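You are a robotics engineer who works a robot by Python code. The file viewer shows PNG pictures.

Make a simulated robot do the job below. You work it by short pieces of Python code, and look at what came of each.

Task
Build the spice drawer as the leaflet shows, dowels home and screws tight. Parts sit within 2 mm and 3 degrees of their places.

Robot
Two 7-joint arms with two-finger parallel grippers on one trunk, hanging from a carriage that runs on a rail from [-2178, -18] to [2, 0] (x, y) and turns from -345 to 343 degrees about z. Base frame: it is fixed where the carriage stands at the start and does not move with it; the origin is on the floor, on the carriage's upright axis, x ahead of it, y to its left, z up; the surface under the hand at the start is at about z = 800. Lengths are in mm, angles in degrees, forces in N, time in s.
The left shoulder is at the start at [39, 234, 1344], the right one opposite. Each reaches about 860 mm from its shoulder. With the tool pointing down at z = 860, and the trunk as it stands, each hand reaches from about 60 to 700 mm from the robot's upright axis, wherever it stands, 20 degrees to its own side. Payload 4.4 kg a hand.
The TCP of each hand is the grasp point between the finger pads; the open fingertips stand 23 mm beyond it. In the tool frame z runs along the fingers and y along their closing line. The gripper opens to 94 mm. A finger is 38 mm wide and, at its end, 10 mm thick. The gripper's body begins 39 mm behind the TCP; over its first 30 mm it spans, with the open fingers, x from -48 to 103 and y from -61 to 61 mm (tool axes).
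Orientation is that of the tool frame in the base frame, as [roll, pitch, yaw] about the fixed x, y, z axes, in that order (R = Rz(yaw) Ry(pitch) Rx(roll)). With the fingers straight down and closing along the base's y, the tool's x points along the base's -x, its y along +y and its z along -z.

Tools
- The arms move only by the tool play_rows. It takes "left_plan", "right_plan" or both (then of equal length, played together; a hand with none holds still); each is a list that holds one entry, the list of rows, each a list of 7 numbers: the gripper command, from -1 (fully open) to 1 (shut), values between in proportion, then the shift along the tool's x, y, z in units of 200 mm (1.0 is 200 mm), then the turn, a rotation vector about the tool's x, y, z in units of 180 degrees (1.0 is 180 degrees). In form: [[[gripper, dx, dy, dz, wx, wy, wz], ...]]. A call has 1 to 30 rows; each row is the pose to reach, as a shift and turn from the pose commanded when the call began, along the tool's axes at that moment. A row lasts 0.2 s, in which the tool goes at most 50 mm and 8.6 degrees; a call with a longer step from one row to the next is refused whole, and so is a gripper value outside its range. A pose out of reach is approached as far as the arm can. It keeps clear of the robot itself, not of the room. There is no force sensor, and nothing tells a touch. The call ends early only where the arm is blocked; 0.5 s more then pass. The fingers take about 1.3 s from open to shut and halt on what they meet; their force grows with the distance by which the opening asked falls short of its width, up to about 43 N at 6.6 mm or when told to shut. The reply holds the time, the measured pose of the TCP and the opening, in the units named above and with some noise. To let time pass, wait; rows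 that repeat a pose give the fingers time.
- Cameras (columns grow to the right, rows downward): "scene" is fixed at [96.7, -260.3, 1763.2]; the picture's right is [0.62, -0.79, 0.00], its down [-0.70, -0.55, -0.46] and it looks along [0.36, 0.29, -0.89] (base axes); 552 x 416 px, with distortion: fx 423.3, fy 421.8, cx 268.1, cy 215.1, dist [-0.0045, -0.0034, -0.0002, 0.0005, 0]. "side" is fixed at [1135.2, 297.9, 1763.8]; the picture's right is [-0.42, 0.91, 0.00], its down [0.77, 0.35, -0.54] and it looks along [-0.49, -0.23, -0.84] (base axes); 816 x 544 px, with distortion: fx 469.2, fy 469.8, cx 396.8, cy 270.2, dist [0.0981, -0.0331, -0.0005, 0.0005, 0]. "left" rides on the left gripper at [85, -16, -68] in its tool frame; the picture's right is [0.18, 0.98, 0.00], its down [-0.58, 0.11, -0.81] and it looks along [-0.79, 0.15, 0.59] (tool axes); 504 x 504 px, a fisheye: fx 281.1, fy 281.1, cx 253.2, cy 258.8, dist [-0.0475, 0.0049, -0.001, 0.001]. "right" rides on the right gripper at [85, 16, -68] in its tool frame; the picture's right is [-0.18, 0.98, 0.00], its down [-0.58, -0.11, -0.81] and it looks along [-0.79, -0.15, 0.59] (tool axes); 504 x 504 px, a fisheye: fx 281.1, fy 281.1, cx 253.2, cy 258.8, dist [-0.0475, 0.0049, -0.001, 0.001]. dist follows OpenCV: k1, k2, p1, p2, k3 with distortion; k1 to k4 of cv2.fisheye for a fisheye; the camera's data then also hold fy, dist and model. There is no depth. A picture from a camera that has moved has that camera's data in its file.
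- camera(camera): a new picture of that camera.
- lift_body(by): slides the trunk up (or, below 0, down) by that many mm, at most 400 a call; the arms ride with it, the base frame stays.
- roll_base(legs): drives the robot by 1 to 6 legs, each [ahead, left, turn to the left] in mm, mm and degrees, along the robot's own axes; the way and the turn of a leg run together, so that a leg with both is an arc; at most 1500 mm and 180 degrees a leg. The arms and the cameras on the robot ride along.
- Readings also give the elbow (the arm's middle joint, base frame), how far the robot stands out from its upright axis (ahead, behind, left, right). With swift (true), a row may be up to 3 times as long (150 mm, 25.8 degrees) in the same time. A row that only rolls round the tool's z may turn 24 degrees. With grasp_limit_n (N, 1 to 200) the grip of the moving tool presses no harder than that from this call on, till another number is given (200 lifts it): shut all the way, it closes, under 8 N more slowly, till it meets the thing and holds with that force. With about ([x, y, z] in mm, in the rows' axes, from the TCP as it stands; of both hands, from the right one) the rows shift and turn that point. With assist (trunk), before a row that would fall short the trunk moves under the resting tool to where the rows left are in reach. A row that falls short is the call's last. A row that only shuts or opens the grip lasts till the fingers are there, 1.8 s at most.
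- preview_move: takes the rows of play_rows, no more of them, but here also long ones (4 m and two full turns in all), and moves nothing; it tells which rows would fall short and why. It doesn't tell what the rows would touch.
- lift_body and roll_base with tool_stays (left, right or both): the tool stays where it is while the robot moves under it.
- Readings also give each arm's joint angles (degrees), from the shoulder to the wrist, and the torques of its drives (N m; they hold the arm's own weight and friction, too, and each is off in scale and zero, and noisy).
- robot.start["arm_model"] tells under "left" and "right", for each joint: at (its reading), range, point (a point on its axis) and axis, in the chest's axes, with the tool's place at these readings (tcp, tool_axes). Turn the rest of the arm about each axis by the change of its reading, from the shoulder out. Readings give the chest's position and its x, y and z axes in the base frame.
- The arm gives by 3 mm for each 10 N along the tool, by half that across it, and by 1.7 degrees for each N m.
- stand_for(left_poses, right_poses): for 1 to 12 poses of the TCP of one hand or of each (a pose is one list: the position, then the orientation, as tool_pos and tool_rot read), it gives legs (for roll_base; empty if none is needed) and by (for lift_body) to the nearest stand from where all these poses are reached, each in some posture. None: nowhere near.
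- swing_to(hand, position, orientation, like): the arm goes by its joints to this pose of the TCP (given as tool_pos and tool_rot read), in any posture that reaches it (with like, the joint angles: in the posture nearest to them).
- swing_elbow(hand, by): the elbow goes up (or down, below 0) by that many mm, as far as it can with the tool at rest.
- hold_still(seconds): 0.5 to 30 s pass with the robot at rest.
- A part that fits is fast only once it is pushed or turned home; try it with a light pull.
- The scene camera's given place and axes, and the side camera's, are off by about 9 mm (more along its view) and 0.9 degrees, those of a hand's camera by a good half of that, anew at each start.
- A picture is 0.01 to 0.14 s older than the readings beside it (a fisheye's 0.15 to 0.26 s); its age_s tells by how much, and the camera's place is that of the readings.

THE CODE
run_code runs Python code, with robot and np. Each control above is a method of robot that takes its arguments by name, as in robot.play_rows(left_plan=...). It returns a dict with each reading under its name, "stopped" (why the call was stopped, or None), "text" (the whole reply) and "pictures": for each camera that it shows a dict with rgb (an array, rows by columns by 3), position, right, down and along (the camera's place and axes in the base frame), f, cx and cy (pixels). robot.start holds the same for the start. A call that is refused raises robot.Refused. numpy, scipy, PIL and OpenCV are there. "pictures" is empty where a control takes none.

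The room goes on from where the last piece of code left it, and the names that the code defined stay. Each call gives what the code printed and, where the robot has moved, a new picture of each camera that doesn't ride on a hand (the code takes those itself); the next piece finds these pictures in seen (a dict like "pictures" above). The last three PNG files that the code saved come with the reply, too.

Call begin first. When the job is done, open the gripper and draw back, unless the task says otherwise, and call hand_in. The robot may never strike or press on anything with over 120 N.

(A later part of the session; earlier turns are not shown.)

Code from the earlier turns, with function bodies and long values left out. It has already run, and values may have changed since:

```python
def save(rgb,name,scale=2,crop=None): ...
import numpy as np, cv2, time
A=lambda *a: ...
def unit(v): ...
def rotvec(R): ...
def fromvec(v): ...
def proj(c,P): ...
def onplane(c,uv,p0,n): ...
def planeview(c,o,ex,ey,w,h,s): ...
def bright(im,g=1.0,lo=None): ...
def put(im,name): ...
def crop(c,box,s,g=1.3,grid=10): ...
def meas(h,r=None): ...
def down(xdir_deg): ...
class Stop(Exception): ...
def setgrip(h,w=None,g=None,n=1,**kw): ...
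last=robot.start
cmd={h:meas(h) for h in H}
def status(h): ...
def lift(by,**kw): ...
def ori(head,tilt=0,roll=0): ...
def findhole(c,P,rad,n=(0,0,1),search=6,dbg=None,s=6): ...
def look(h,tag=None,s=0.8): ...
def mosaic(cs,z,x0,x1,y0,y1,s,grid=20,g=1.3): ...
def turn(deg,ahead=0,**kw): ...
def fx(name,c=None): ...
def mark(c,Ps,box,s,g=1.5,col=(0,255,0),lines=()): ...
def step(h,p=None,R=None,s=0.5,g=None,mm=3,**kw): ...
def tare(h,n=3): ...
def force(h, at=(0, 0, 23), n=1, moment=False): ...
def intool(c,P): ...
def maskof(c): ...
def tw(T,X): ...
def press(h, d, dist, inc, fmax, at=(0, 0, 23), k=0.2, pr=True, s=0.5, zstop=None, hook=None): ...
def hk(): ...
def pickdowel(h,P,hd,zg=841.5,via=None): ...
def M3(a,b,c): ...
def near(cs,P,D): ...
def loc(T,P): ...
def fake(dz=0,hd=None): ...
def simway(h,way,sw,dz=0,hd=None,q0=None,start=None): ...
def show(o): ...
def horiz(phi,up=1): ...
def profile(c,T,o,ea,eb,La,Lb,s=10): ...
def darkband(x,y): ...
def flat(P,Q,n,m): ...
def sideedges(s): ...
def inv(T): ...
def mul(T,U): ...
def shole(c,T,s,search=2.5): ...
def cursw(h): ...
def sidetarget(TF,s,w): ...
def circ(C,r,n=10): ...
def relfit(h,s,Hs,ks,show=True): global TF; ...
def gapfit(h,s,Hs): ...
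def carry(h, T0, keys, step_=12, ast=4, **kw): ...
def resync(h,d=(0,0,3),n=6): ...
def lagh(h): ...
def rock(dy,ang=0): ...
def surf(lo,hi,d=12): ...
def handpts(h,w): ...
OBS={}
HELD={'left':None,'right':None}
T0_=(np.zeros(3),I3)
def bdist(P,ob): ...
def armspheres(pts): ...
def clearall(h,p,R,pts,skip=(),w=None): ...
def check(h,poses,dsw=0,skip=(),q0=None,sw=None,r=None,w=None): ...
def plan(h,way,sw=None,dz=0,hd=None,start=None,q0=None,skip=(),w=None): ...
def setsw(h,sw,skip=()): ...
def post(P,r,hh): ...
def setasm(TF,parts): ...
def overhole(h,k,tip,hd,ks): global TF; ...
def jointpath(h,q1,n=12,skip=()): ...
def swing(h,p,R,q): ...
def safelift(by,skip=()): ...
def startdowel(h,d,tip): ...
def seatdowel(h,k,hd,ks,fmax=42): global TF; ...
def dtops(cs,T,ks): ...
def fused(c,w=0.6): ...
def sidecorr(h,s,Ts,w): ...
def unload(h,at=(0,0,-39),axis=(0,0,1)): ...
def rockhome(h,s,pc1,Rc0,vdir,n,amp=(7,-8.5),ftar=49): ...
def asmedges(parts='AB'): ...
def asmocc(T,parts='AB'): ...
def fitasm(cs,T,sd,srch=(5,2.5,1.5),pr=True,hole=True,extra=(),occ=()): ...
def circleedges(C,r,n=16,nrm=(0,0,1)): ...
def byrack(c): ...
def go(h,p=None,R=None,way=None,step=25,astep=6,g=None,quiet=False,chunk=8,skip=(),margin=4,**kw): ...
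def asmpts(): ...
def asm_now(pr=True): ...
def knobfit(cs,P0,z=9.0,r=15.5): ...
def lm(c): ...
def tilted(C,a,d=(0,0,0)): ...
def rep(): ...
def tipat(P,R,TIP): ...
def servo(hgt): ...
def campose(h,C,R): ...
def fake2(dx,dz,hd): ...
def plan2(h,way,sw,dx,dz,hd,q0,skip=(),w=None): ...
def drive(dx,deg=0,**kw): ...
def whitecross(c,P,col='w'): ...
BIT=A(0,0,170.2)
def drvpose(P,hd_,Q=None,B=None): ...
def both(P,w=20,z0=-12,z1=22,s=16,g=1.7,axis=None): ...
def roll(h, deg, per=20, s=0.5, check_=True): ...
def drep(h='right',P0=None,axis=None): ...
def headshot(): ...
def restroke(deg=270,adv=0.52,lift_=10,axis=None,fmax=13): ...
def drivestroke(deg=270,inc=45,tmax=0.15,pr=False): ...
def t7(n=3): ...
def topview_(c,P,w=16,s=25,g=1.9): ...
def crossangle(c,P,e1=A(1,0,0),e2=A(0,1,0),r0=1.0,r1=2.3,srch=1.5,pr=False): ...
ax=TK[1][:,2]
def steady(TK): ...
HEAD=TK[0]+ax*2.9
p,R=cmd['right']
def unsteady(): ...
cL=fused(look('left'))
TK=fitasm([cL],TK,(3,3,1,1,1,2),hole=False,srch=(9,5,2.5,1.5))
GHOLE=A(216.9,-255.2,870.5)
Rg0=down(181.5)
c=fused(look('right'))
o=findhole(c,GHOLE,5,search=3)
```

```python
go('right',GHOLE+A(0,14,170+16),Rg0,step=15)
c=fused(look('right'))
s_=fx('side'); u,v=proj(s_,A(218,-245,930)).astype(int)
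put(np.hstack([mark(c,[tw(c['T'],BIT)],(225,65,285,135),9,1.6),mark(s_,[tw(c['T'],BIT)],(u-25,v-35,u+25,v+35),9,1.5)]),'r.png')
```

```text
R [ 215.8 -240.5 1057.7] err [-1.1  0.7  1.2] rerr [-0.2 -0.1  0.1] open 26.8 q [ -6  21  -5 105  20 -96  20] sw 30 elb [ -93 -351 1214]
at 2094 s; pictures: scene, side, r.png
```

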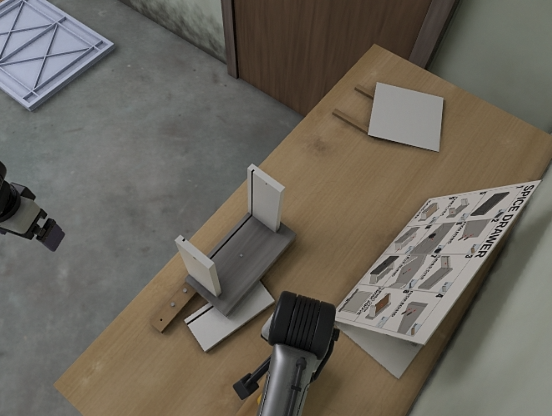

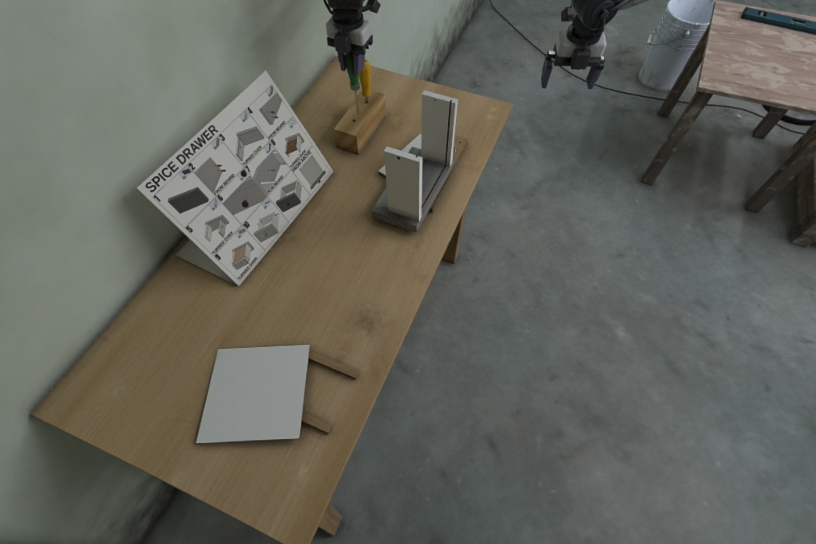

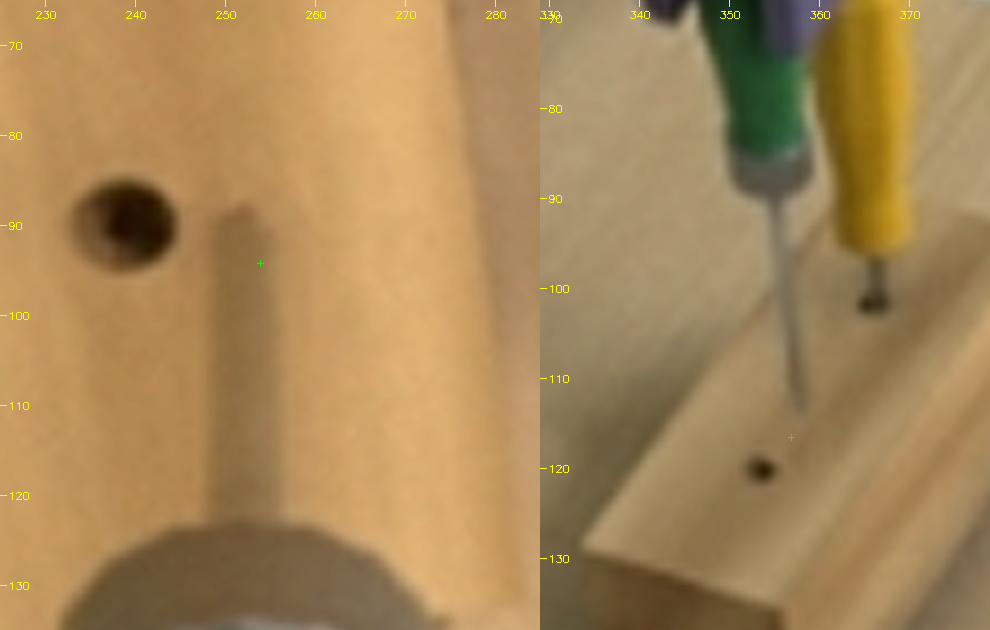

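```python
B2=intool(c,onplane(c,A(251.9,87.7),tw(c['T'],(0,0,169.3)),c['T'][1][:,2])); print(B2)
def shaftR(B,hd_,Q=np.eye(3),pivot=A(0,0,8.)):
    a=unit(B-pivot); return Q@down(hd_)@fromvec(np.degrees(np.cross(a,A(0,0,1))))
Rg1=shaftR(B2,181.5); print((Rg1@unit(B2-A(0,0,8))).round(3))
Hh=A(216.5,-255.0,870.5)
go('right',Hh+A(0,0,8)-Rg1@B2,Rg1,step=8); tare('right')
c=fused(look('right')); im=mark(c,[Hh,tw(c['T'],B2)],(225,65,285,135),9,1.6)
log=press('right',A(0,0,-1),18,3,3,at=B2,k=0.4)
if log[-1][1]<3:
    log=press('right',A(0,0,-1),50,10,3,at=B2,k=0.4)
    if log[-1][1]<3: log=press('right',A(0,0,-1),10,1.5,2,at=B2,k=0.4)
put(im,'r.png')
```

```text
[  6.91  -0.38 169.3 ]
[-0. -0. -1.]
R [ 216.5 -255.9 1049.4] err [ 0.3 -0.9  1.5] rerr [0.3 0.1 0.2] open 26.8 q [ -8  22  -4 104  20 -92  19] sw 32 elb [-102 -362 1215]
 3.0 cmd [ 216.2 -255.  1044.9] at [ 217.7 -253.  1046. ] F [0.1 0.  0.5] 
 6.0 cmd [ 216.2 -255.  1041.9] at [ 215.6 -254.  1042. ] F [ 0.  -0.  -0.5] 
 9.0 cmd [ 216.2 -255.  1038.9] at [ 215.6 -254.3 1038.8] F [-0.   0.1 -0.2] 
12.0 cmd [ 216.2 -255.  1035.9] at [ 216.1 -254.  1036.8] F [ 0.1  0.  -0.4] 
15.0 cmd [ 216.2 -255.  1032.9] at [ 215.6 -253.8 1033.9] F [-0.   0.   0.3] 
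18.0 cmd [ 216.2 -255.  1029.9] at [ 215.8 -254.2 1030.3] F [-0.  -0.1  0.3] 
10.0 cmd [ 216.2 -255.  1019.9] at [ 215.9 -254.3 1020.1] F [-0.1 -0.   0.2] 
20.0 cmd [ 216.2 -255.  1009.9] at [ 215.7 -254.6 1009.7] F [-0.  -0.   0.2] 
30.0 cmd [ 216.2 -255.   999.9] at [ 216.4 -254.5  999.6] F [ 0.1  0.  -0.6] 
40.0 cmd [ 216.2 -255.   989.9] at [ 216.4 -253.6  990.4] F [-0.1  0.1  0.4] 
50.0 cmd [ 216.2 -255.   979.9] at [ 215.5 -255.   980.1] F [ 0.1  0.2 -0.8] 
 1.5 cmd [ 216.2 -255.   978.4] at [ 216.5 -254.6  978. ] F [-0.  -0.3 -0.2] 
 3.0 cmd [ 216.2 -255.   976.9] at [ 217.1 -253.7  977.5] F [-0.1 -0.3 -0.2] 
 4.5 cmd [ 216.2 -255.   975.4] at [ 216.1 -254.   976.1] F [-0.  -0.2 -0.8] 
 6.0 cmd [ 216.2 -255.   973.9] at [ 216.3 -255.2  973. ] F [-0.1 -0.1  0.5] 
 7.5 cmd [ 216.2 -255.   972.4] at [ 215.8 -254.8  974.3] F [ 0.  -0.1 -0.6] 
 9.0 cmd [ 216.2 -255.   970.9] at [ 216.  -254.9  974.2] F [-0.4 -0.   3.3]
at 2118 s; pictures: scene, side, r.png
```

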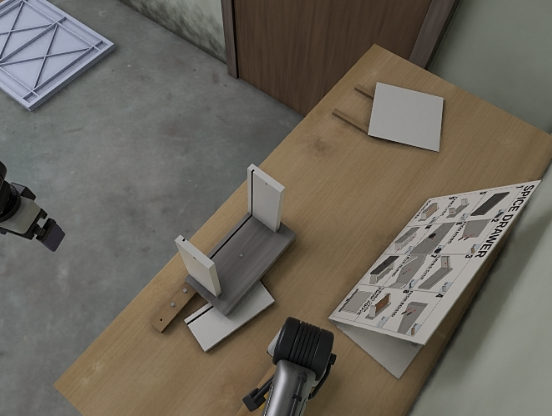

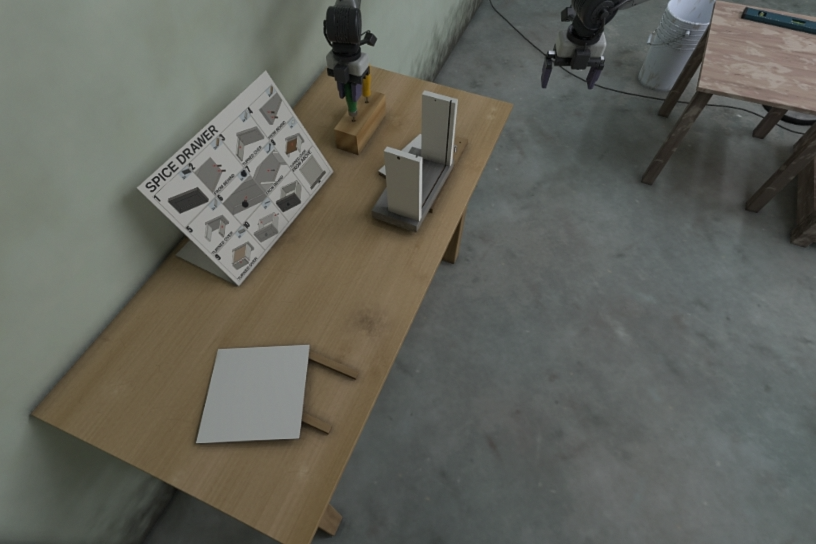

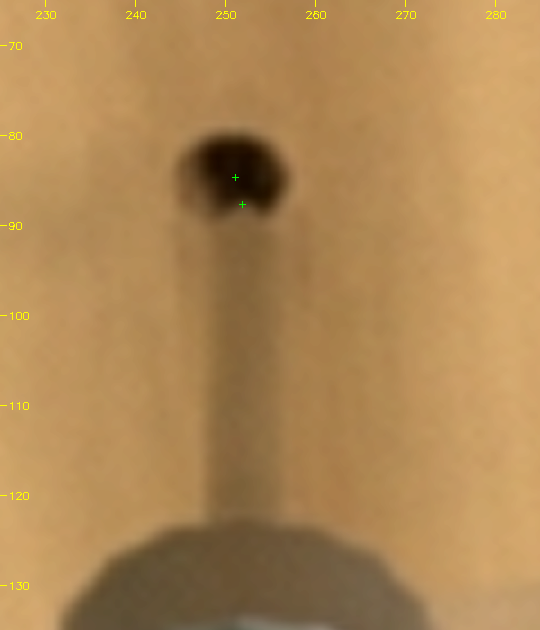

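```python
step('right',cmd['right'][0]+A(0,0,1.5))
setgrip('right',50); HELD['right']=None
OBS['green']=post(A(217,-255),17,197)
go('right',cmd['right'][0]+A(0,0,75),step=12,skip=('green',))
c=fused(look('right')); save(c['rgb'],'r.png',1.2)
print({k:(v[0][0].round(),v[1],v[2]) for k,v in OBS.items() if k in('bottom','back','yellow','table')})
s_=fx('side'); sc_=fx('scene')
put(np.hstack([mosaic([dict(s_,cam='side')],808,780,1150,-270,130,2.2) if False else bright(planeview(s_,A(780,130,810),A(1,0,0),A(0,-1,0),370,400,2.2),1.4),bright(planeview(sc_,A(780,130,810),A(1,0,0),A(0,-1,0),370,400,2.2),1.4)]),'a.png')
```

```text
R [ 215.9 -255.   974.2] err [-0.3  0.   1.8] rerr [0.3 0.1 0.1] open 49.9 q [ -6  19  -6  90  18 -80  16] sw 32 elb [ -97 -344 1208]
R [ 216.8 -254.9 1047.4] err [ 0.6  0.1 -0. ] rerr [0.3 0.1 0.1] open 49.9 q [ -8  22  -4 104  21 -92  19] sw 32 elb [-101 -360 1213]
{'table': (array([0., 0., 0.]), (-130, -490, 760), (1330, 125, 800)), 'yellow': (array([0., 0., 0.]), array([ 112. , -270.5,  800. ]), array([ 142. , -240.5,  998. ])), 'back': (array([233., -70., 800.]), (-96, -44, 0), (96, 44, 15)), 'bottom': (array([0., 0., 0.]), (840, -235, 800), (1110, 80, 823))}
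at 2122 s; pictures: scene, side, r.png, a.png
```

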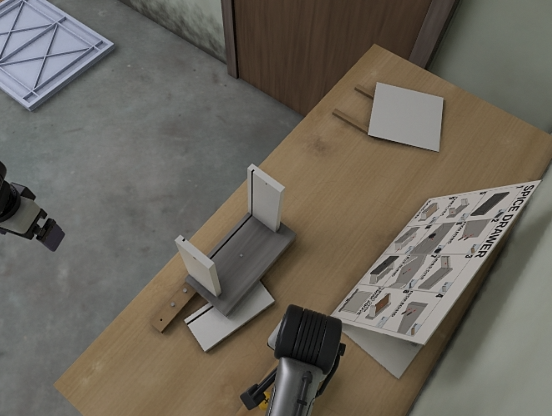

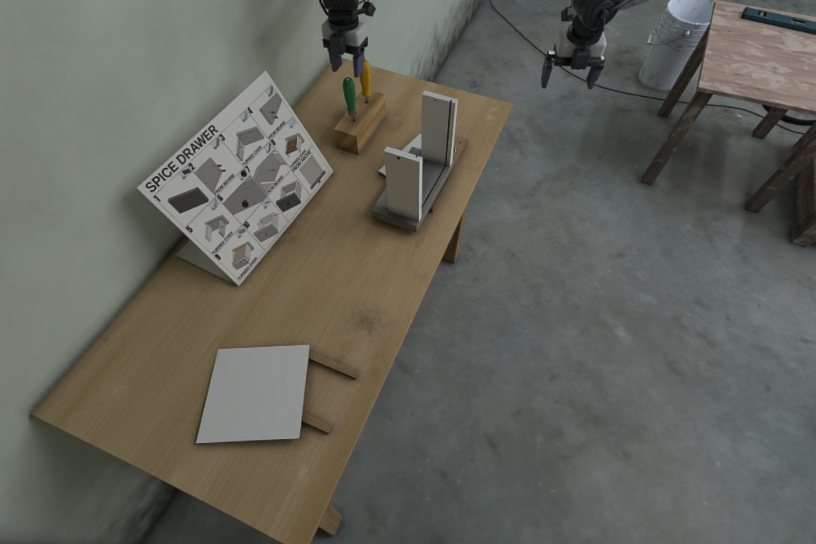

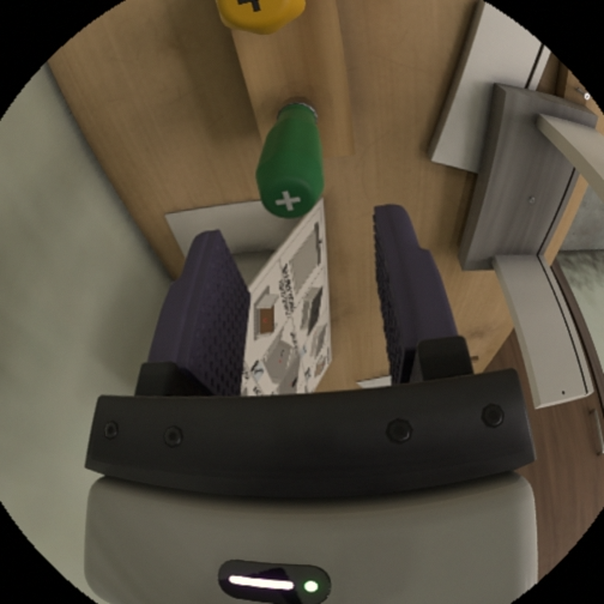

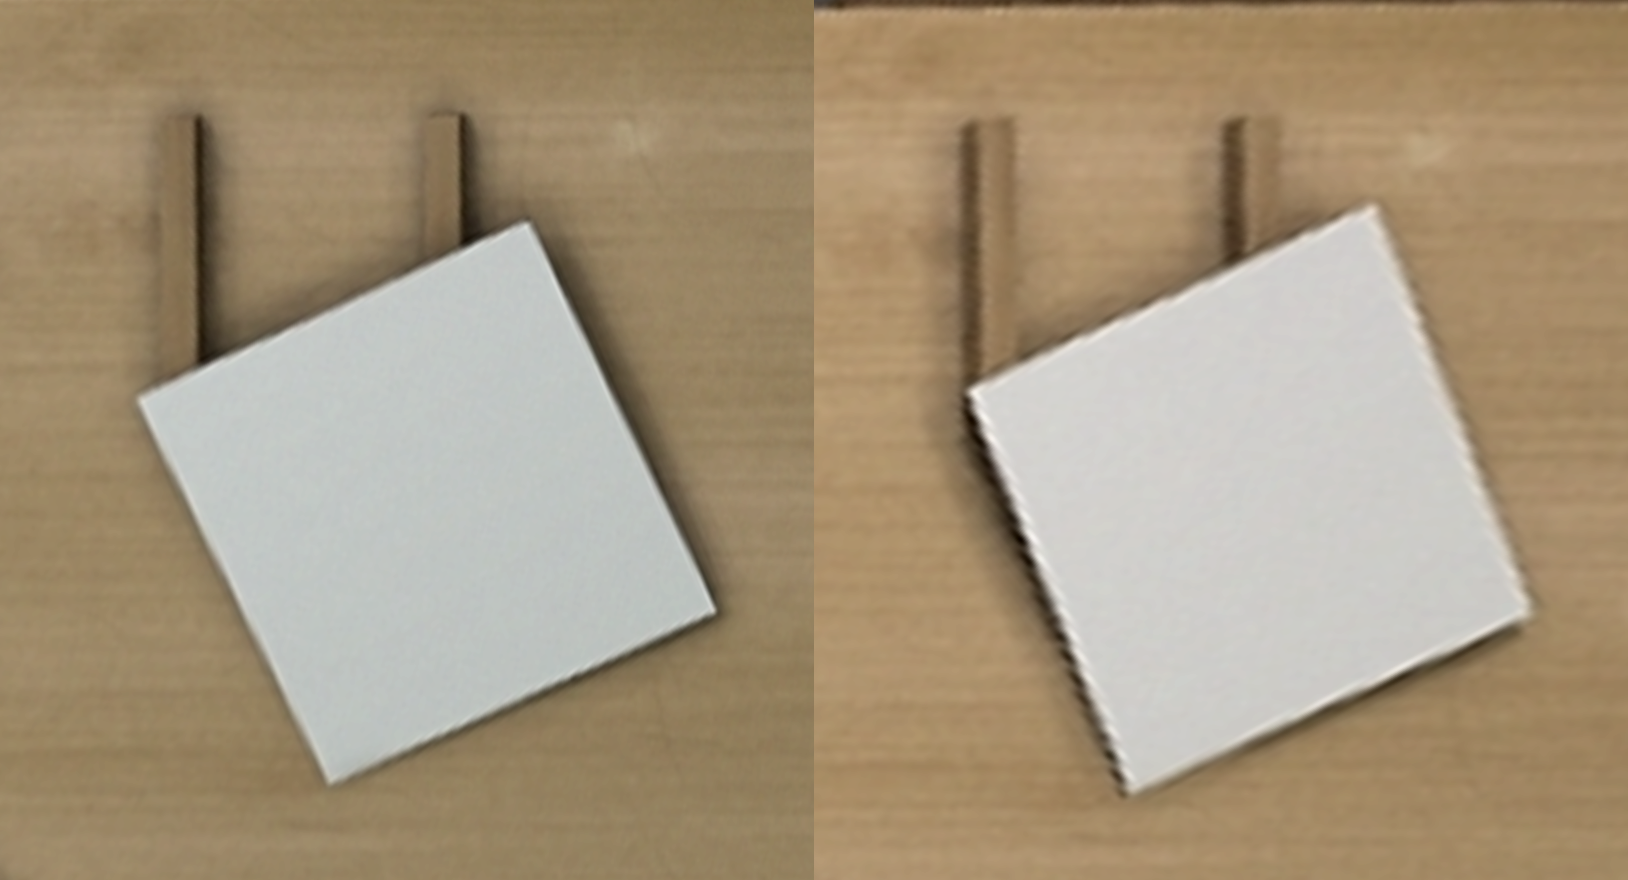

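```python
FT=A(-18.5,0,21.5)   # low corner of the closed fingertips with the camera up
def pitched(phi,t): return ori(phi,t)   # points toward phi, tilted t from straight down
print(pitched(0,45).round(2))
def ft(P,R): return A(P)-R@FT,R
cz=last['chest position'][2]
for hd_,ch,sw in ((45,1255,40),(52,1255,40),(52,1255,70),(60,1255,50),(52,1300,50)):
    print(hd_,ch,sw)
    plan2('right',[ft((915,-190,806),pitched(-5,45)),ft((760,-130,806),pitched(0,45))],sw,200,ch-cz,hd_,A(20,50,20,40,0,-20,0),skip=('bottom','table'),w=0)
    plan2('right',[ft((760,-130,806),pitched(0,45)),ft((620,-100,806),pitched(0,20))],sw,200,ch-cz+60,hd_,A(20,50,20,80,0,-40,0),skip=('bottom','table'),w=0)
```

```text
[[ 0.71  0.    0.71]
 [ 0.   -1.    0.  ]
 [ 0.71  0.   -0.71]]
45 1255 40
[('arm-leaf', -46), ('arm-green', 0), ('body-bottom', 5)] res 0 lim [ 63  56 130  44 147  58  18] q [  -3   33   17   89    8  -57 -144] elb [ 351. -279.  945.]
[('arm-green', -20), ('arm-leaf', -13), ('arm-block', 30)] res 0 lim [ 57  51 132  46 147  37  28] q [  -9   28   14   98   17  -78 -142] elb [ 306. -283.  987.]
52 1255 40
[('arm-leaf', -36), ('arm-green', 0), ('body-bottom', 5)] res 0 lim [ 55  53 117  50 146  58  16] q [ -11   30   30   92    9  -57 -147] elb [ 345. -265.  939.]
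[('arm-green', -29), ('arm-leaf', -2), ('arm-block', 25)] res 0 lim [ 49  47 120  43 147  37  25] q [ -17   24   25  101   17  -78 -145] elb [ 293. -272.  985.]
52 1255 70
[('arm-leaf', -57), ('body-bottom', 5), ('body-table', 28)] res 0 lim [ 45  72 134  50 135  63  37] q [ -21   49   13   92   12  -52 -119] elb [ 398. -337. 1020.]
[('arm-leaf', -43), ('body-table', 31), ('arm-sideA', 67)] res 0 lim [ 42  68 138  43 136  46  50] q [ -24   45    9  101   28  -69 -122] elb [ 371. -341. 1064.]
60 1255 50
[('arm-leaf', -38), ('body-bottom', 5), ('arm-green', 14)] res 0 lim [ 42  54 108  50 141  61  20] q [ -24   31   38   94   12  -54 -141] elb [ 350. -279.  961.]
[('arm-green', -20), ('arm-leaf', -5), ('body-table', 31)] res 0 lim [ 39  47 112  41 142  40  30] q [ -27   24   33  103   22  -75 -141] elb [ 302. -280. 1004.]
52 1300 50
[('arm-leaf', -23), ('body-bottom', 5), ('arm-green', 26)] res 0 lim [ 53  58 126  38 142  66  21] q [ -13   35   21   85    8  -49 -136] elb [ 360. -283. 1001.]
[('arm-green', 4), ('arm-leaf', 4), ('body-table', 31)] res 0 lim [ 48  52 129  50 145  46  34] q [ -18   29   17   94   19  -69 -138] elb [ 313. -288. 1043.]
at 2122 s; pictures: none, as the robot has not moved
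```

```python
for hd_,ch,sw in ((52,1255,110),(52,1255,140),(60,1270,110),(60,1270,130)):
    print(hd_,ch,sw)
    o=plan2('right',[ft((915,-190,806),pitched(-5,45)),ft((914,-190,806),pitched(-5,45))],sw,200,ch-cz,hd_,A(20,50,20,40,0,-20,0),skip=('bottom','table'),w=0)
    o=plan2('right',[ft((915,-190,806),pitched(-5,45)),ft((800,-145,806),pitched(0,35))],sw,200,ch-cz,hd_,o[3],skip=('bottom','table'),w=0)
    plan2('right',[ft((800,-145,806),pitched(0,35)),ft((620,-100,806),pitched(0,20))],sw-20,200,ch-cz+130,hd_,o[3],skip=('bottom','table'),w=0)
```

```text
52 1255 110
[('body-bottom', 5), ('body-table', 28), ('arm-bottom', 65)] res 0 lim [ 95  78  88  44 120  91  61] q [  29   69  -59   46   44  -24 -111] elb [ 531. -252. 1124.]
[('body-bottom', 6), ('body-table', 29), ('arm-leaf', 34)] res 0 lim [ 64  70  91  50 122  77  63] q [  -2   77  -31   79   39  -38 -102] elb [ 506. -319. 1154.]
[('arm-leaf', 24), ('body-table', 40), ('arm-sideA', 67)] res 0 lim [ 49  77 123  55 133  62  53] q [ -17   54  -15   89   29  -53 -107] elb [ 419. -328. 1159.]
52 1255 140
[('body-bottom', 5), ('body-table', 28), ('arm-bottom', 65)] res 0 lim [110  77  31  44 118 100  88] q [  60   70 -116   46   46  -15  -84] elb [ 555. -225. 1166.]
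[('body-bottom', 6), ('body-table', 29), ('hand-leaf', 63)] res 0 lim [ 81  69   2  50 122  89  91] q [  89   78 -145   79   35  -26  -72] elb [ 551. -263. 1228.]
[('body-table', 40), ('arm-sideA', 67), ('body-bottom', 77)] res 0 lim [ 75  77  80  55 131  74  81] q [  9  70 -61  89  31 -41 -80] elb [ 501. -295. 1236.]
60 1270 110
[('body-bottom', 5), ('body-table', 28), ('arm-bottom', 65)] res 0 lim [ 63  77 122  45 122  93  61] q [  -3   70  -25   47   42  -22 -111] elb [ 532. -240. 1128.]
[('body-bottom', 6), ('body-table', 29), ('arm-leaf', 46)] res 0 lim [ 25  75 127  50 124  79  63] q [ -41   71    8   80   37  -36 -104] elb [ 502. -309. 1161.]
[('arm-leaf', 39), ('body-table', 40), ('arm-sideA', 67)] res 0 lim [ 35  70 142  55 134  65  51] q [ -31   47    2   89   27  -50 -110] elb [ 407. -312. 1166.]
60 1270 130
[('body-bottom', 5), ('body-table', 28), ('arm-bottom', 65)] res 0 lim [ 80  71  86  45 123  99  81] q [ 14  76 -61  47  41 -16 -91] elb [ 551. -226. 1160.]
[('body-bottom', 6), ('body-table', 29), ('hand-leaf', 63)] res 0 lim [ 26  64  91  50 126  87  83] q [-40  83  -9  80  33 -28 -83] elb [ 538. -278. 1211.]
[('body-table', 40), ('arm-sideA', 67), ('body-bottom', 77)] res 0 lim [ 37  83 121  55 134  72  70] q [-29  60 -15  89  28 -43 -92] elb [ 465. -303. 1215.]
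at 2122 s; pictures: none, as the robot has not moved
```

```python
setsw('right',15)
go('right',way=[(A(260,-200,1110),down(181)),(A(330,-130,1120),down(230))],step=20)
setgrip('right',0)
drive(200)
go('right',A(640,-90,1080),ori(320,20),step=20)
```

```text
sw 32 -> 18
R [ 329.5 -129.5 1120.5] err [-0.5  0.5  0.5] rerr [ 0.2 -0.1 -0.1] open 49.9 q [  18   14  -17   92   19 -105  -21] sw 22 elb [  41 -278 1227]
R [ 329.9 -129.3 1120.4] err [-0.1  0.7  0.4] rerr [ 0.2 -0.1 -0.1] open 0.1 q [  18   14  -17   92   19 -105  -21] sw 22 elb [  41 -278 1227]
['time: 2129.8', 'trunk travel left (down, up): [-701.0, 69.0]', 'robot x, y, heading: [-5.7, 0.6, 11.6]', 'stands out: [545.0, 94.0, 551.0, 389.0]', 'chest position: [-4.0, 0.6, 1563.7]', 'chest axes: [[0.9793, 0.2025, 0.0001], [-0.2025, 0.9793, 0.0], [-0.0001, 0.0, 1.0]]']
L [ 281.   260.8 1065.3] err [0. 0. 0.] rerr [0. 0. 0.] open 94.1 q [ 29  45 -75 112  40 -78  74] sw 74 elb [  82  504 1317]
R [ 529.  -128.2 1119.9] err [0. 0. 0.] rerr [0. 0. 0.] open 0.1 q [  18   14  -17   92   19 -105  -21] sw 22 elb [ 243 -277 1228]
R [ 638.5  -89.6 1080. ] err [-1.5  0.4  0. ] rerr [0.1 0.1 0.1] open 0.1 q [ 40  18 -51  62  21 -80 -94] sw 50 elb [ 349 -254 1301]
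at 2135 s; pictures: scene, side
```

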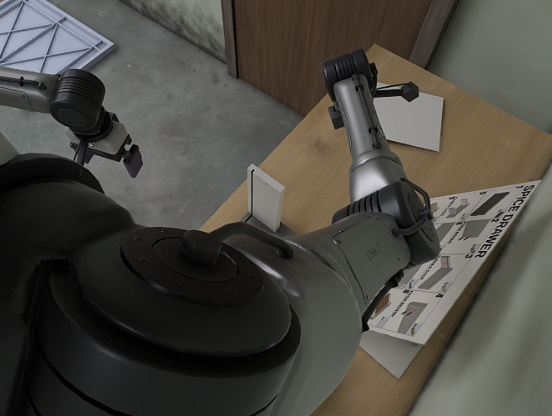

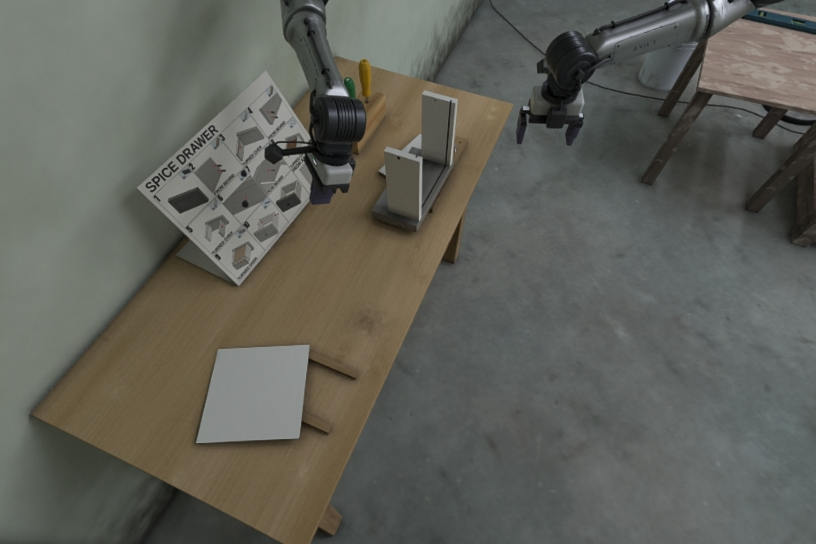

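```python
turn(40.5)
resync('right',n=4)
go('right',A(760,20,1090),ori(355,35),step=20)
safelift(-100)
setsw('right',95)
go('right',A(850,-90,1000),ori(355,45),step=20)
```

```text
['time: 2137.5', 'trunk travel left (down, up): [-701.0, 69.0]', 'robot x, y, heading: [-0.1, -3.6, 51.6]', 'stands out: [654.0, 94.0, 551.0, 408.0]', 'chest position: [-1.0, -0.1, 1563.2]', 'chest axes: [[0.6202, 0.7845, 0.0], [-0.7845, 0.6202, -0.0001], [-0.0001, 0.0, 1.0]]']
L [  48.1  380.7 1066.6] err [0. 0. 0.] rerr [0. 0. 0.] open 94.1 q [ 29  45 -75 112  40 -78  74] sw 74 elb [-262  440 1319]
R [ 546.   342.8 1079.1] err [0. 0. 0.] rerr [0. 0. 0.] open 0.1 q [ 40  18 -51  62  21 -80 -94] sw 50 elb [ 432   28 1298]
resync [ 1.86 -0.19  0.56  0.01 -0.06  0.03] [0.09 0.14 0.07]
R [ 760.    20.  1090.5] err [0.  0.  0.5] rerr [0.  0.1 0.1] open 0.1 q [ 21  56 -44  76  24 -58 -95] sw 85 elb [ 505 -217 1361]
L [ 46.6 381.3 965.9] err [-1.5  0.6 -0.7] rerr [0. 0. 0.] open 94.1 q [ 29  45 -75 112  40 -78  74] sw 74 elb [-262  443 1216]
R [760.2  21.4 991.3] err [0.2 1.4 1.3] rerr [ 0.1 -0.   0.2] open 0.1 q [ 21  56 -43  76  23 -59 -95] sw 84 elb [ 505 -219 1261]
sw 84 -> 94
R [848.6 -90.5 999.6] err [-1.4 -0.5 -0.4] rerr [ 0.1 -0.2 -0. ] open 0.1 q [ 26  64 -57  62  21 -38 -88] sw 104 elb [ 524 -242 1305]
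at 2153 s; pictures: scene, side
```

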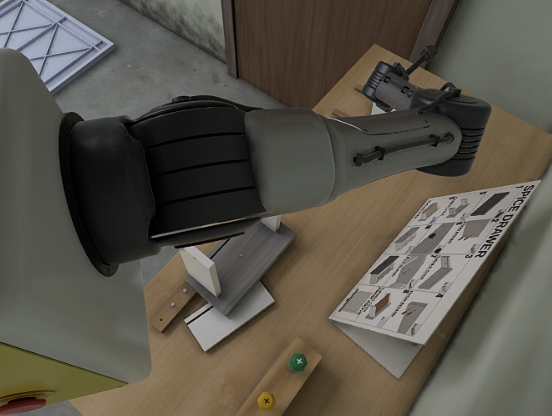

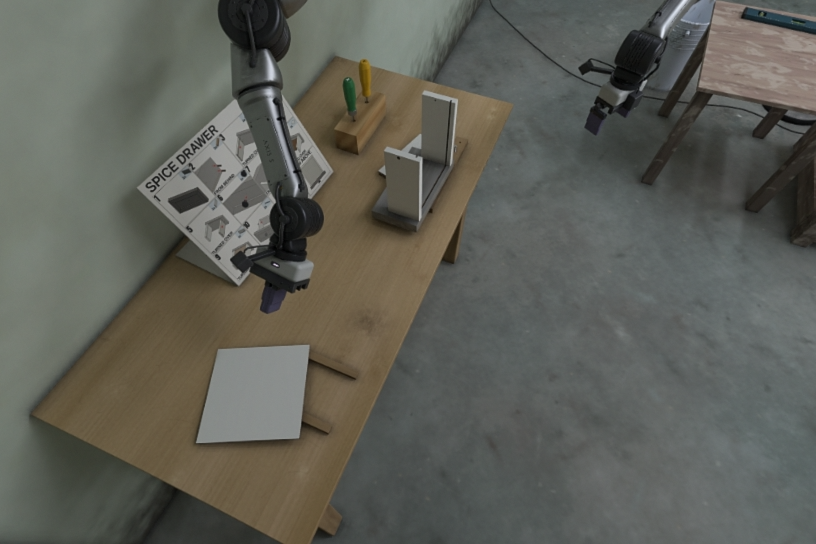

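```python
safelift(-110)
cb1=fused(look('right'))
lift(-90,tool_stays='right')
go('right',A(890,-165,870),ori(355,45),step=15)
cb2=fused(look('right'))
BC=[A(844,-48,816),A(929,-230,803),A(1107,-148,808),A(1021,33,822)]
put(np.hstack([mark(c,[],(0,0,504,400),1.8,lines=[(BC[i],BC[(i+1)%4]) for i in range(4)]) for c in (cb1,cb2)]),'r.png')
```

```text
L [ 46.8 382.4 855.8] err [-1.3  1.7 -0.8] rerr [0. 0. 0.] open 94.1 q [ 29  45 -75 112  40 -78  74] sw 74 elb [-260  445 1109]
R [850.6 -88.6 891.8] err [0.6 1.4 1.8] rerr [ 0.1 -0.2 -0. ] open 0.1 q [ 27  64 -58  61  22 -38 -88] sw 104 elb [ 525 -239 1197]
L [ 46.5 381.8 766.3] err [-1.6  1.1 -0.3] rerr [ 0.1  0.1 -0. ] open 94.1 q [ 29  45 -75 112  40 -78  75] sw 74 elb [-261  442 1020]
R [849.5 -89.7 891.7] err [-0.5  0.3  1.7] rerr [ 0.1 -0.2 -0. ] open 0.1 q [ 29  75 -57  76  29 -46 -91] sw 105 elb [ 531 -278 1164]
R [ 890.7 -164.3  870.4] err [0.7 0.7 0.4] rerr [-0.   0.  -0.1] open 0.1 q [  27   75  -58   61   36  -32 -100] sw 111 elb [ 530 -277 1161]
at 2160 s; pictures: scene, side, r.png
```

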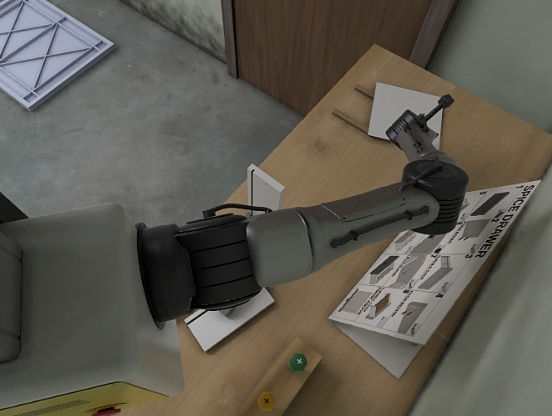

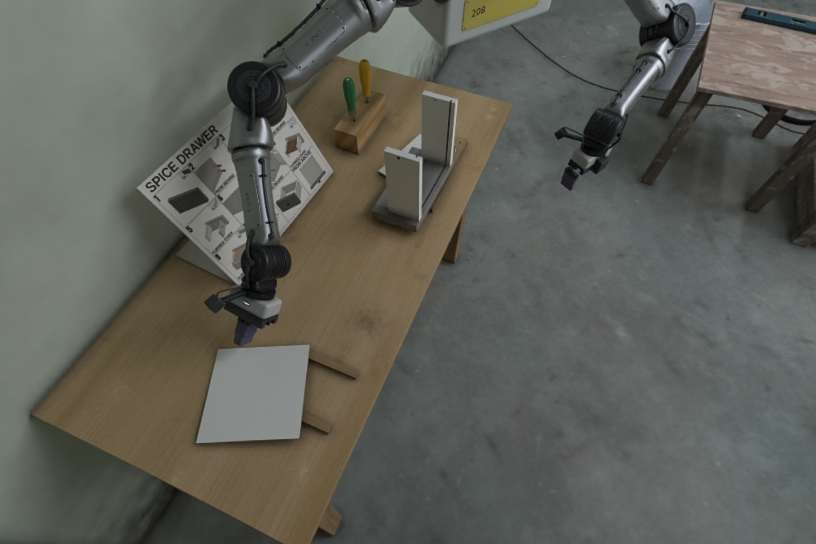

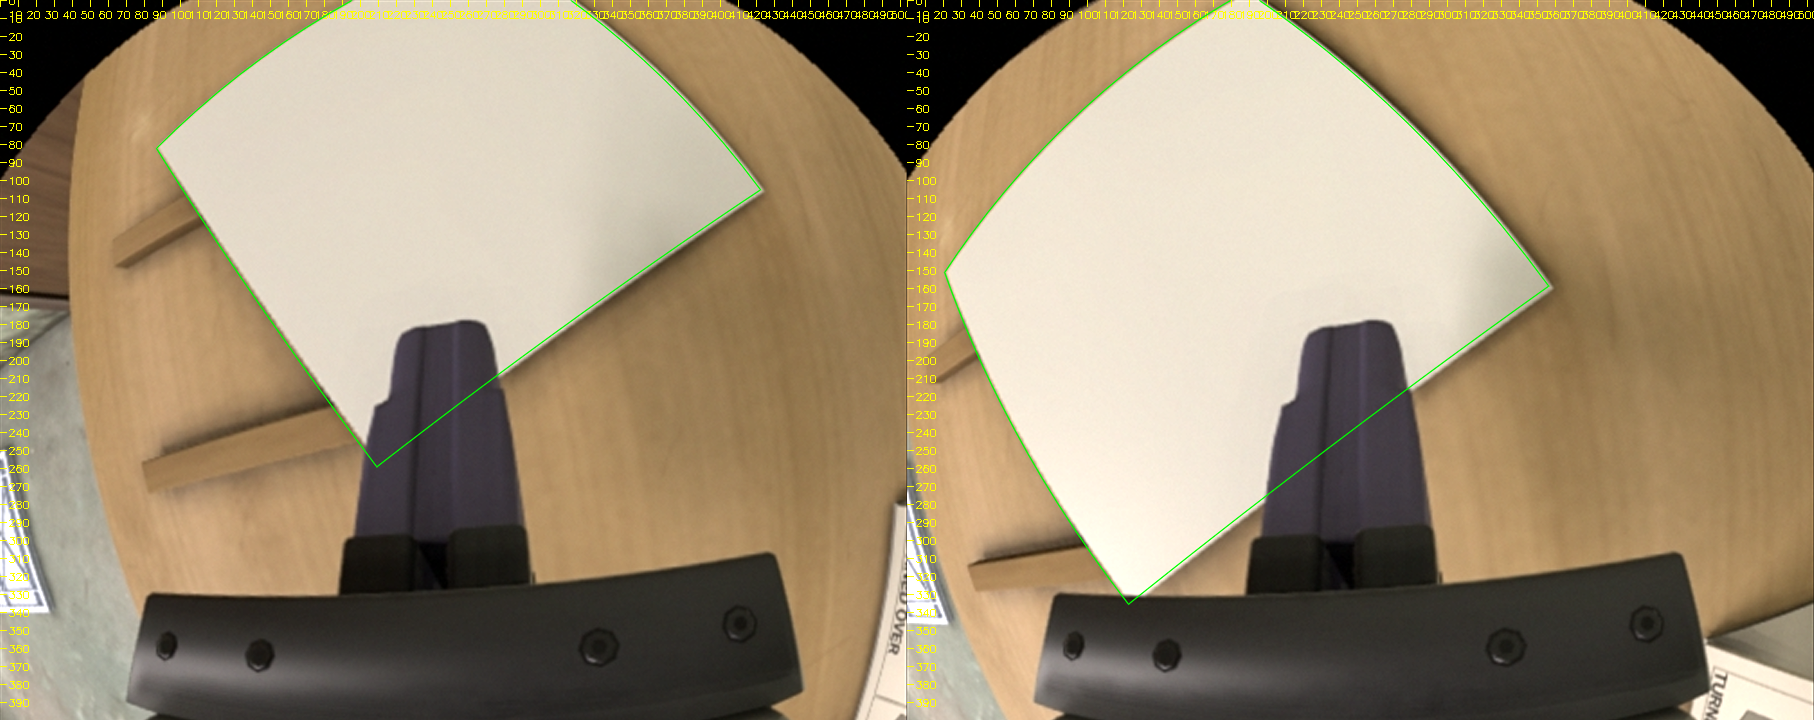

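```python
Rd=ori(355,46)
OBS['bottom']=(T0_,A(840,-235,800),A(1110,80,812))
go('right',*ft((917,-165,822),Rd),step=10,skip=('bottom','table'))
tare('right')
log=press('right',A(0,0,-1),22,2,2.5,at=FT,k=0)
def dragto(h,P,R=None,F=3.5,inc=12,at=FT,pr=True):
    p0,R0=cmd[h]; R=R0 if R is None else R; c0=p0+R0@at; d=A(P[0],P[1],0)-A(c0[0],c0[1],0); w=rotvec(R0.T@R)
    n=max(1,int(np.ceil(np.linalg.norm(d)/inc)),int(np.ceil(np.linalg.norm(w)/5))); z=c0[2]; f=force(h,at)
    for i in range(1,n+1):
        z+=np.clip((f[2]-F)/2.6,-1.5,2.5); Ri=R0@fromvec(w*i/n); ci=A(c0[0],c0[1],z)+d*i/n; pose=(ci-Ri@at,Ri)
        o=check(h,[pose],0,('bottom','table')); o2=min([check(h,[pose],s,('bottom','table')) for s in (-4,4)]+[o],key=lambda o:o[0][0][1])
        if o2[0][0][1]<1: print(o2); status(h); raise Stop('drag clearance')
        step(h,*pose,mm=8); f=force(h,at)
        if pr: print(ci.round(1),'F',f.round(1),'sw',round(cursw(h)))
        if np.linalg.norm(f)>12: raise Stop('drag force')
def tabview(x0=480,x1=1150,y0=-280,y1=200,s=1.4,z=803,name='a.png',lines=()):
    s_=fx('side'); im=bright(planeview(s_,A(x0,y1,z),A(1,0,0),A(0,-1,0),x1-x0,y1-y0,s),1.4).copy()
    for x in range(int(np.ceil(x0/50)*50),x1,50):
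        cv2.putText(im,str(x),(int((x-x0)*s)-10,12),0,0.35,(255,255,0))
        for y in range(int(np.ceil(y0/50)*50),y1,50): cv2.drawMarker(im,(int((x-x0)*s),int((y1-y)*s)),(0,255,255),cv2.MARKER_CROSS,4,1)
    for y in range(int(np.ceil(y0/50)*50),y1,50): cv2.putText(im,str(y),(2,int((y1-y)*s)+4),0,0.35,(255,255,0))
    for P,Q in lines: cv2.line(im,(int((P[0]-x0)*s),int((y1-P[1])*s)),(int((Q[0]-x0)*s),int((y1-Q[1])*s)),(0,255,0),1)
    if name: put(im,name)
    return im
BAT=[((855,77),(855,-50)),((870,77),(870,-50)),((975,77),(975,-50)),((990,77),(990,-50))]
dragto('right',(887,-160),inc=8)
tabview(lines=BAT);
```

```text
R [ 913.7 -164.9  850.9] err [-0.7 -0.1  0.7] rerr [-0.   0.3 -0.2] open 0.1 q [  31   68  -59   48   40  -27 -108] sw 107 elb [ 532 -245 1132]
 2.0 cmd [ 914.4 -164.8  848.2] at [ 914.8 -164.4  850.2] F [ 0.6  0.1 -0.9] 
 4.0 cmd [ 914.4 -164.8  846.2] at [ 914.4 -164.6  847. ] F [ 0.8  0.1 -0.8] 
 6.0 cmd [ 914.4 -164.8  844.2] at [ 913.6 -164.3  845.7] F [-0.1  0.2 -0.1] 
 8.0 cmd [ 914.4 -164.8  842.2] at [ 913.8 -163.8  843.6] F [-0.3  0.1  0.1] 
10.0 cmd [ 914.4 -164.8  840.2] at [ 913.9 -163.6  841.5] F [-0.6 -0.2  0.4] 
12.0 cmd [ 914.4 -164.8  838.2] at [ 913.3 -164.2  839.9] F [ 0.6  0.2 -0.8] 
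14.0 cmd [ 914.4 -164.8  836.2] at [ 914.5 -164.3  837.3] F [-0.7 -0.1  2.2] 
16.0 cmd [ 914.4 -164.8  834.2] at [ 915.7 -165.2  837.9] F [ 0.3 -0.3  4.5] 
[ 909.5 -163.8  806.4] F [ 0.6 -0.1  3.8] sw 107
[ 902.  -162.5  806.5] F [ 0.8 -0.6  3.5] sw 108
[ 894.5 -161.2  806.5] F [ 1.5 -0.4  3.5] sw 109
[ 887.  -160.   806.5] F [ 1.1 -0.2  2.9] sw 110
at 2175 s; pictures: scene, side, a.png
```

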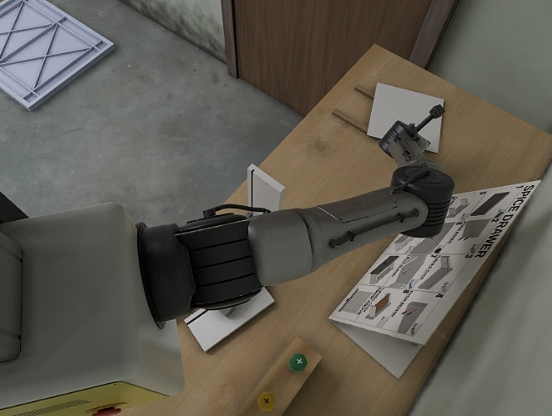

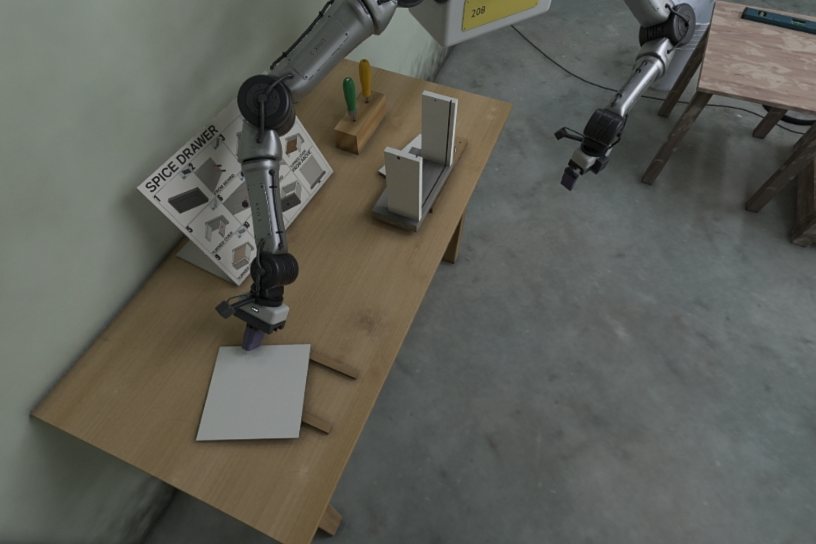

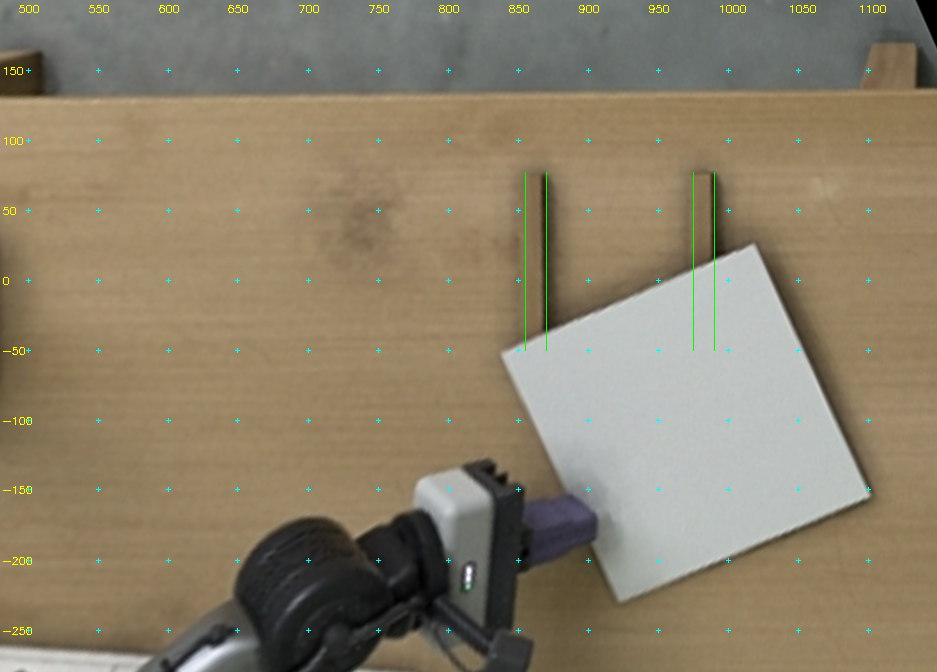

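```python
p,R=cmd['right']; step('right',p+A(0,0,10),R,mm=3)
go('right',*ft((912,-160,815),Rd),step=10,skip=('bottom','table'))
tare('right')
log=press('right',A(0,0,-1),22,2,10,at=FT,k=0.2)
def dragto(h,P,R=None,F=3.5,inc=12,at=FT,pr=True,fmax=25):
    p0,R0=cmd[h]; R=R0 if R is None else R; c0=p0+R0@at; d=A(P[0],P[1],0)-A(c0[0],c0[1],0); w=rotvec(R0.T@R)
    n=max(1,int(np.ceil(np.linalg.norm(d)/inc)),int(np.ceil(np.linalg.norm(w)/5))); z=c0[2]; f=force(h,at)
    for i in range(1,n+1):
        z+=np.clip((f[2]-F)/2.6,-1.5,2.5); Ri=R0@fromvec(w*i/n); ci=A(c0[0],c0[1],z)+d*i/n; pose=(ci-Ri@at,Ri)
        o2=min([check(h,[(pose[0]+A(0,0,F/2),Ri)],s,('bottom','table')) for s in (0,-4,4)],key=lambda o:o[0][0][1])
        if o2[0][0][1]<1: print(o2); status(h); raise Stop('drag clearance')
        step(h,*pose,mm=8); f=force(h,at)
        if pr: print(ci.round(1),'at',tw(meas(h),at).round(1),'F',f.round(1),'sw',round(cursw(h)))
        if np.linalg.norm(f)>fmax: raise Stop('drag force')
c0=fused(look('right'))
dragto('right',(892,-157),inc=5,F=12)
c1=fused(look('right'))
put(np.hstack([crop(c,(150,130,400,300),3.6,1.1) for c in (c0,c1)]),'r.png')
tabview(lines=BAT);
```

```text
R [ 909.6 -160.3  843.2] err [ 0.2 -0.5 -0. ] rerr [ 0.  -0.  -0.2] open 0.1 q [  30   68  -58   49   37  -28 -106] sw 106 elb [ 531 -244 1126]
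 2.0 cmd [ 909.4 -159.8  841.2] at [ 909.3 -158.9  842.5] F [-0.4 -0.1  0.3] 
 4.0 cmd [ 909.4 -159.8  839.2] at [ 910.5 -159.4  840.7] F [-0.4 -0.3  0.4] 
 6.0 cmd [ 909.4 -159.8  837.2] at [ 908.2 -158.6  838.5] F [ 0.4  0.  -0.7] 
 8.0 cmd [ 909.4 -159.8  835.2] at [ 909.6 -159.1  837.8] F [ 0.7 -0.2  2.2] 
10.0 cmd [ 909.4 -159.8  833.2] at [ 911.3 -160.8  837.8] F [ 1.2 -0.6  6.3] 
12.0 cmd [ 909.5 -159.8  831.2] at [ 910.9 -160.1  837.2] F [-1.3 -0.4 11.7] 
WARN cmd off [ 2.4 -0.9  6.6]
[ 908.1 -159.5  802.8] at [ 910.9 -159.6  809.4] F [ 2.4 -0.8  9.4] sw 107
[ 904.1 -158.8  801.8] at [ 907.8 -160.5  810.1] F [ 3.2 -0.8 10.9] sw 107
[ 900.1 -158.2  801.4] at [ 904.6 -159.8  809.6] F [ 3.5 -1.  12.5] sw 108
[ 896.  -157.6  801.6] at [ 899.5 -159.   809.7] F [ 4.1 -1.3 11.5] sw 108
[ 892.  -157.   801.4] at [ 896.7 -157.4  809.5] F [ 3.8 -1.3 12.4] sw 108
WARN cmd off [ 4.8 -1.3  8.4]
at 2193 s; pictures: scene, side, r.png, a.png
```

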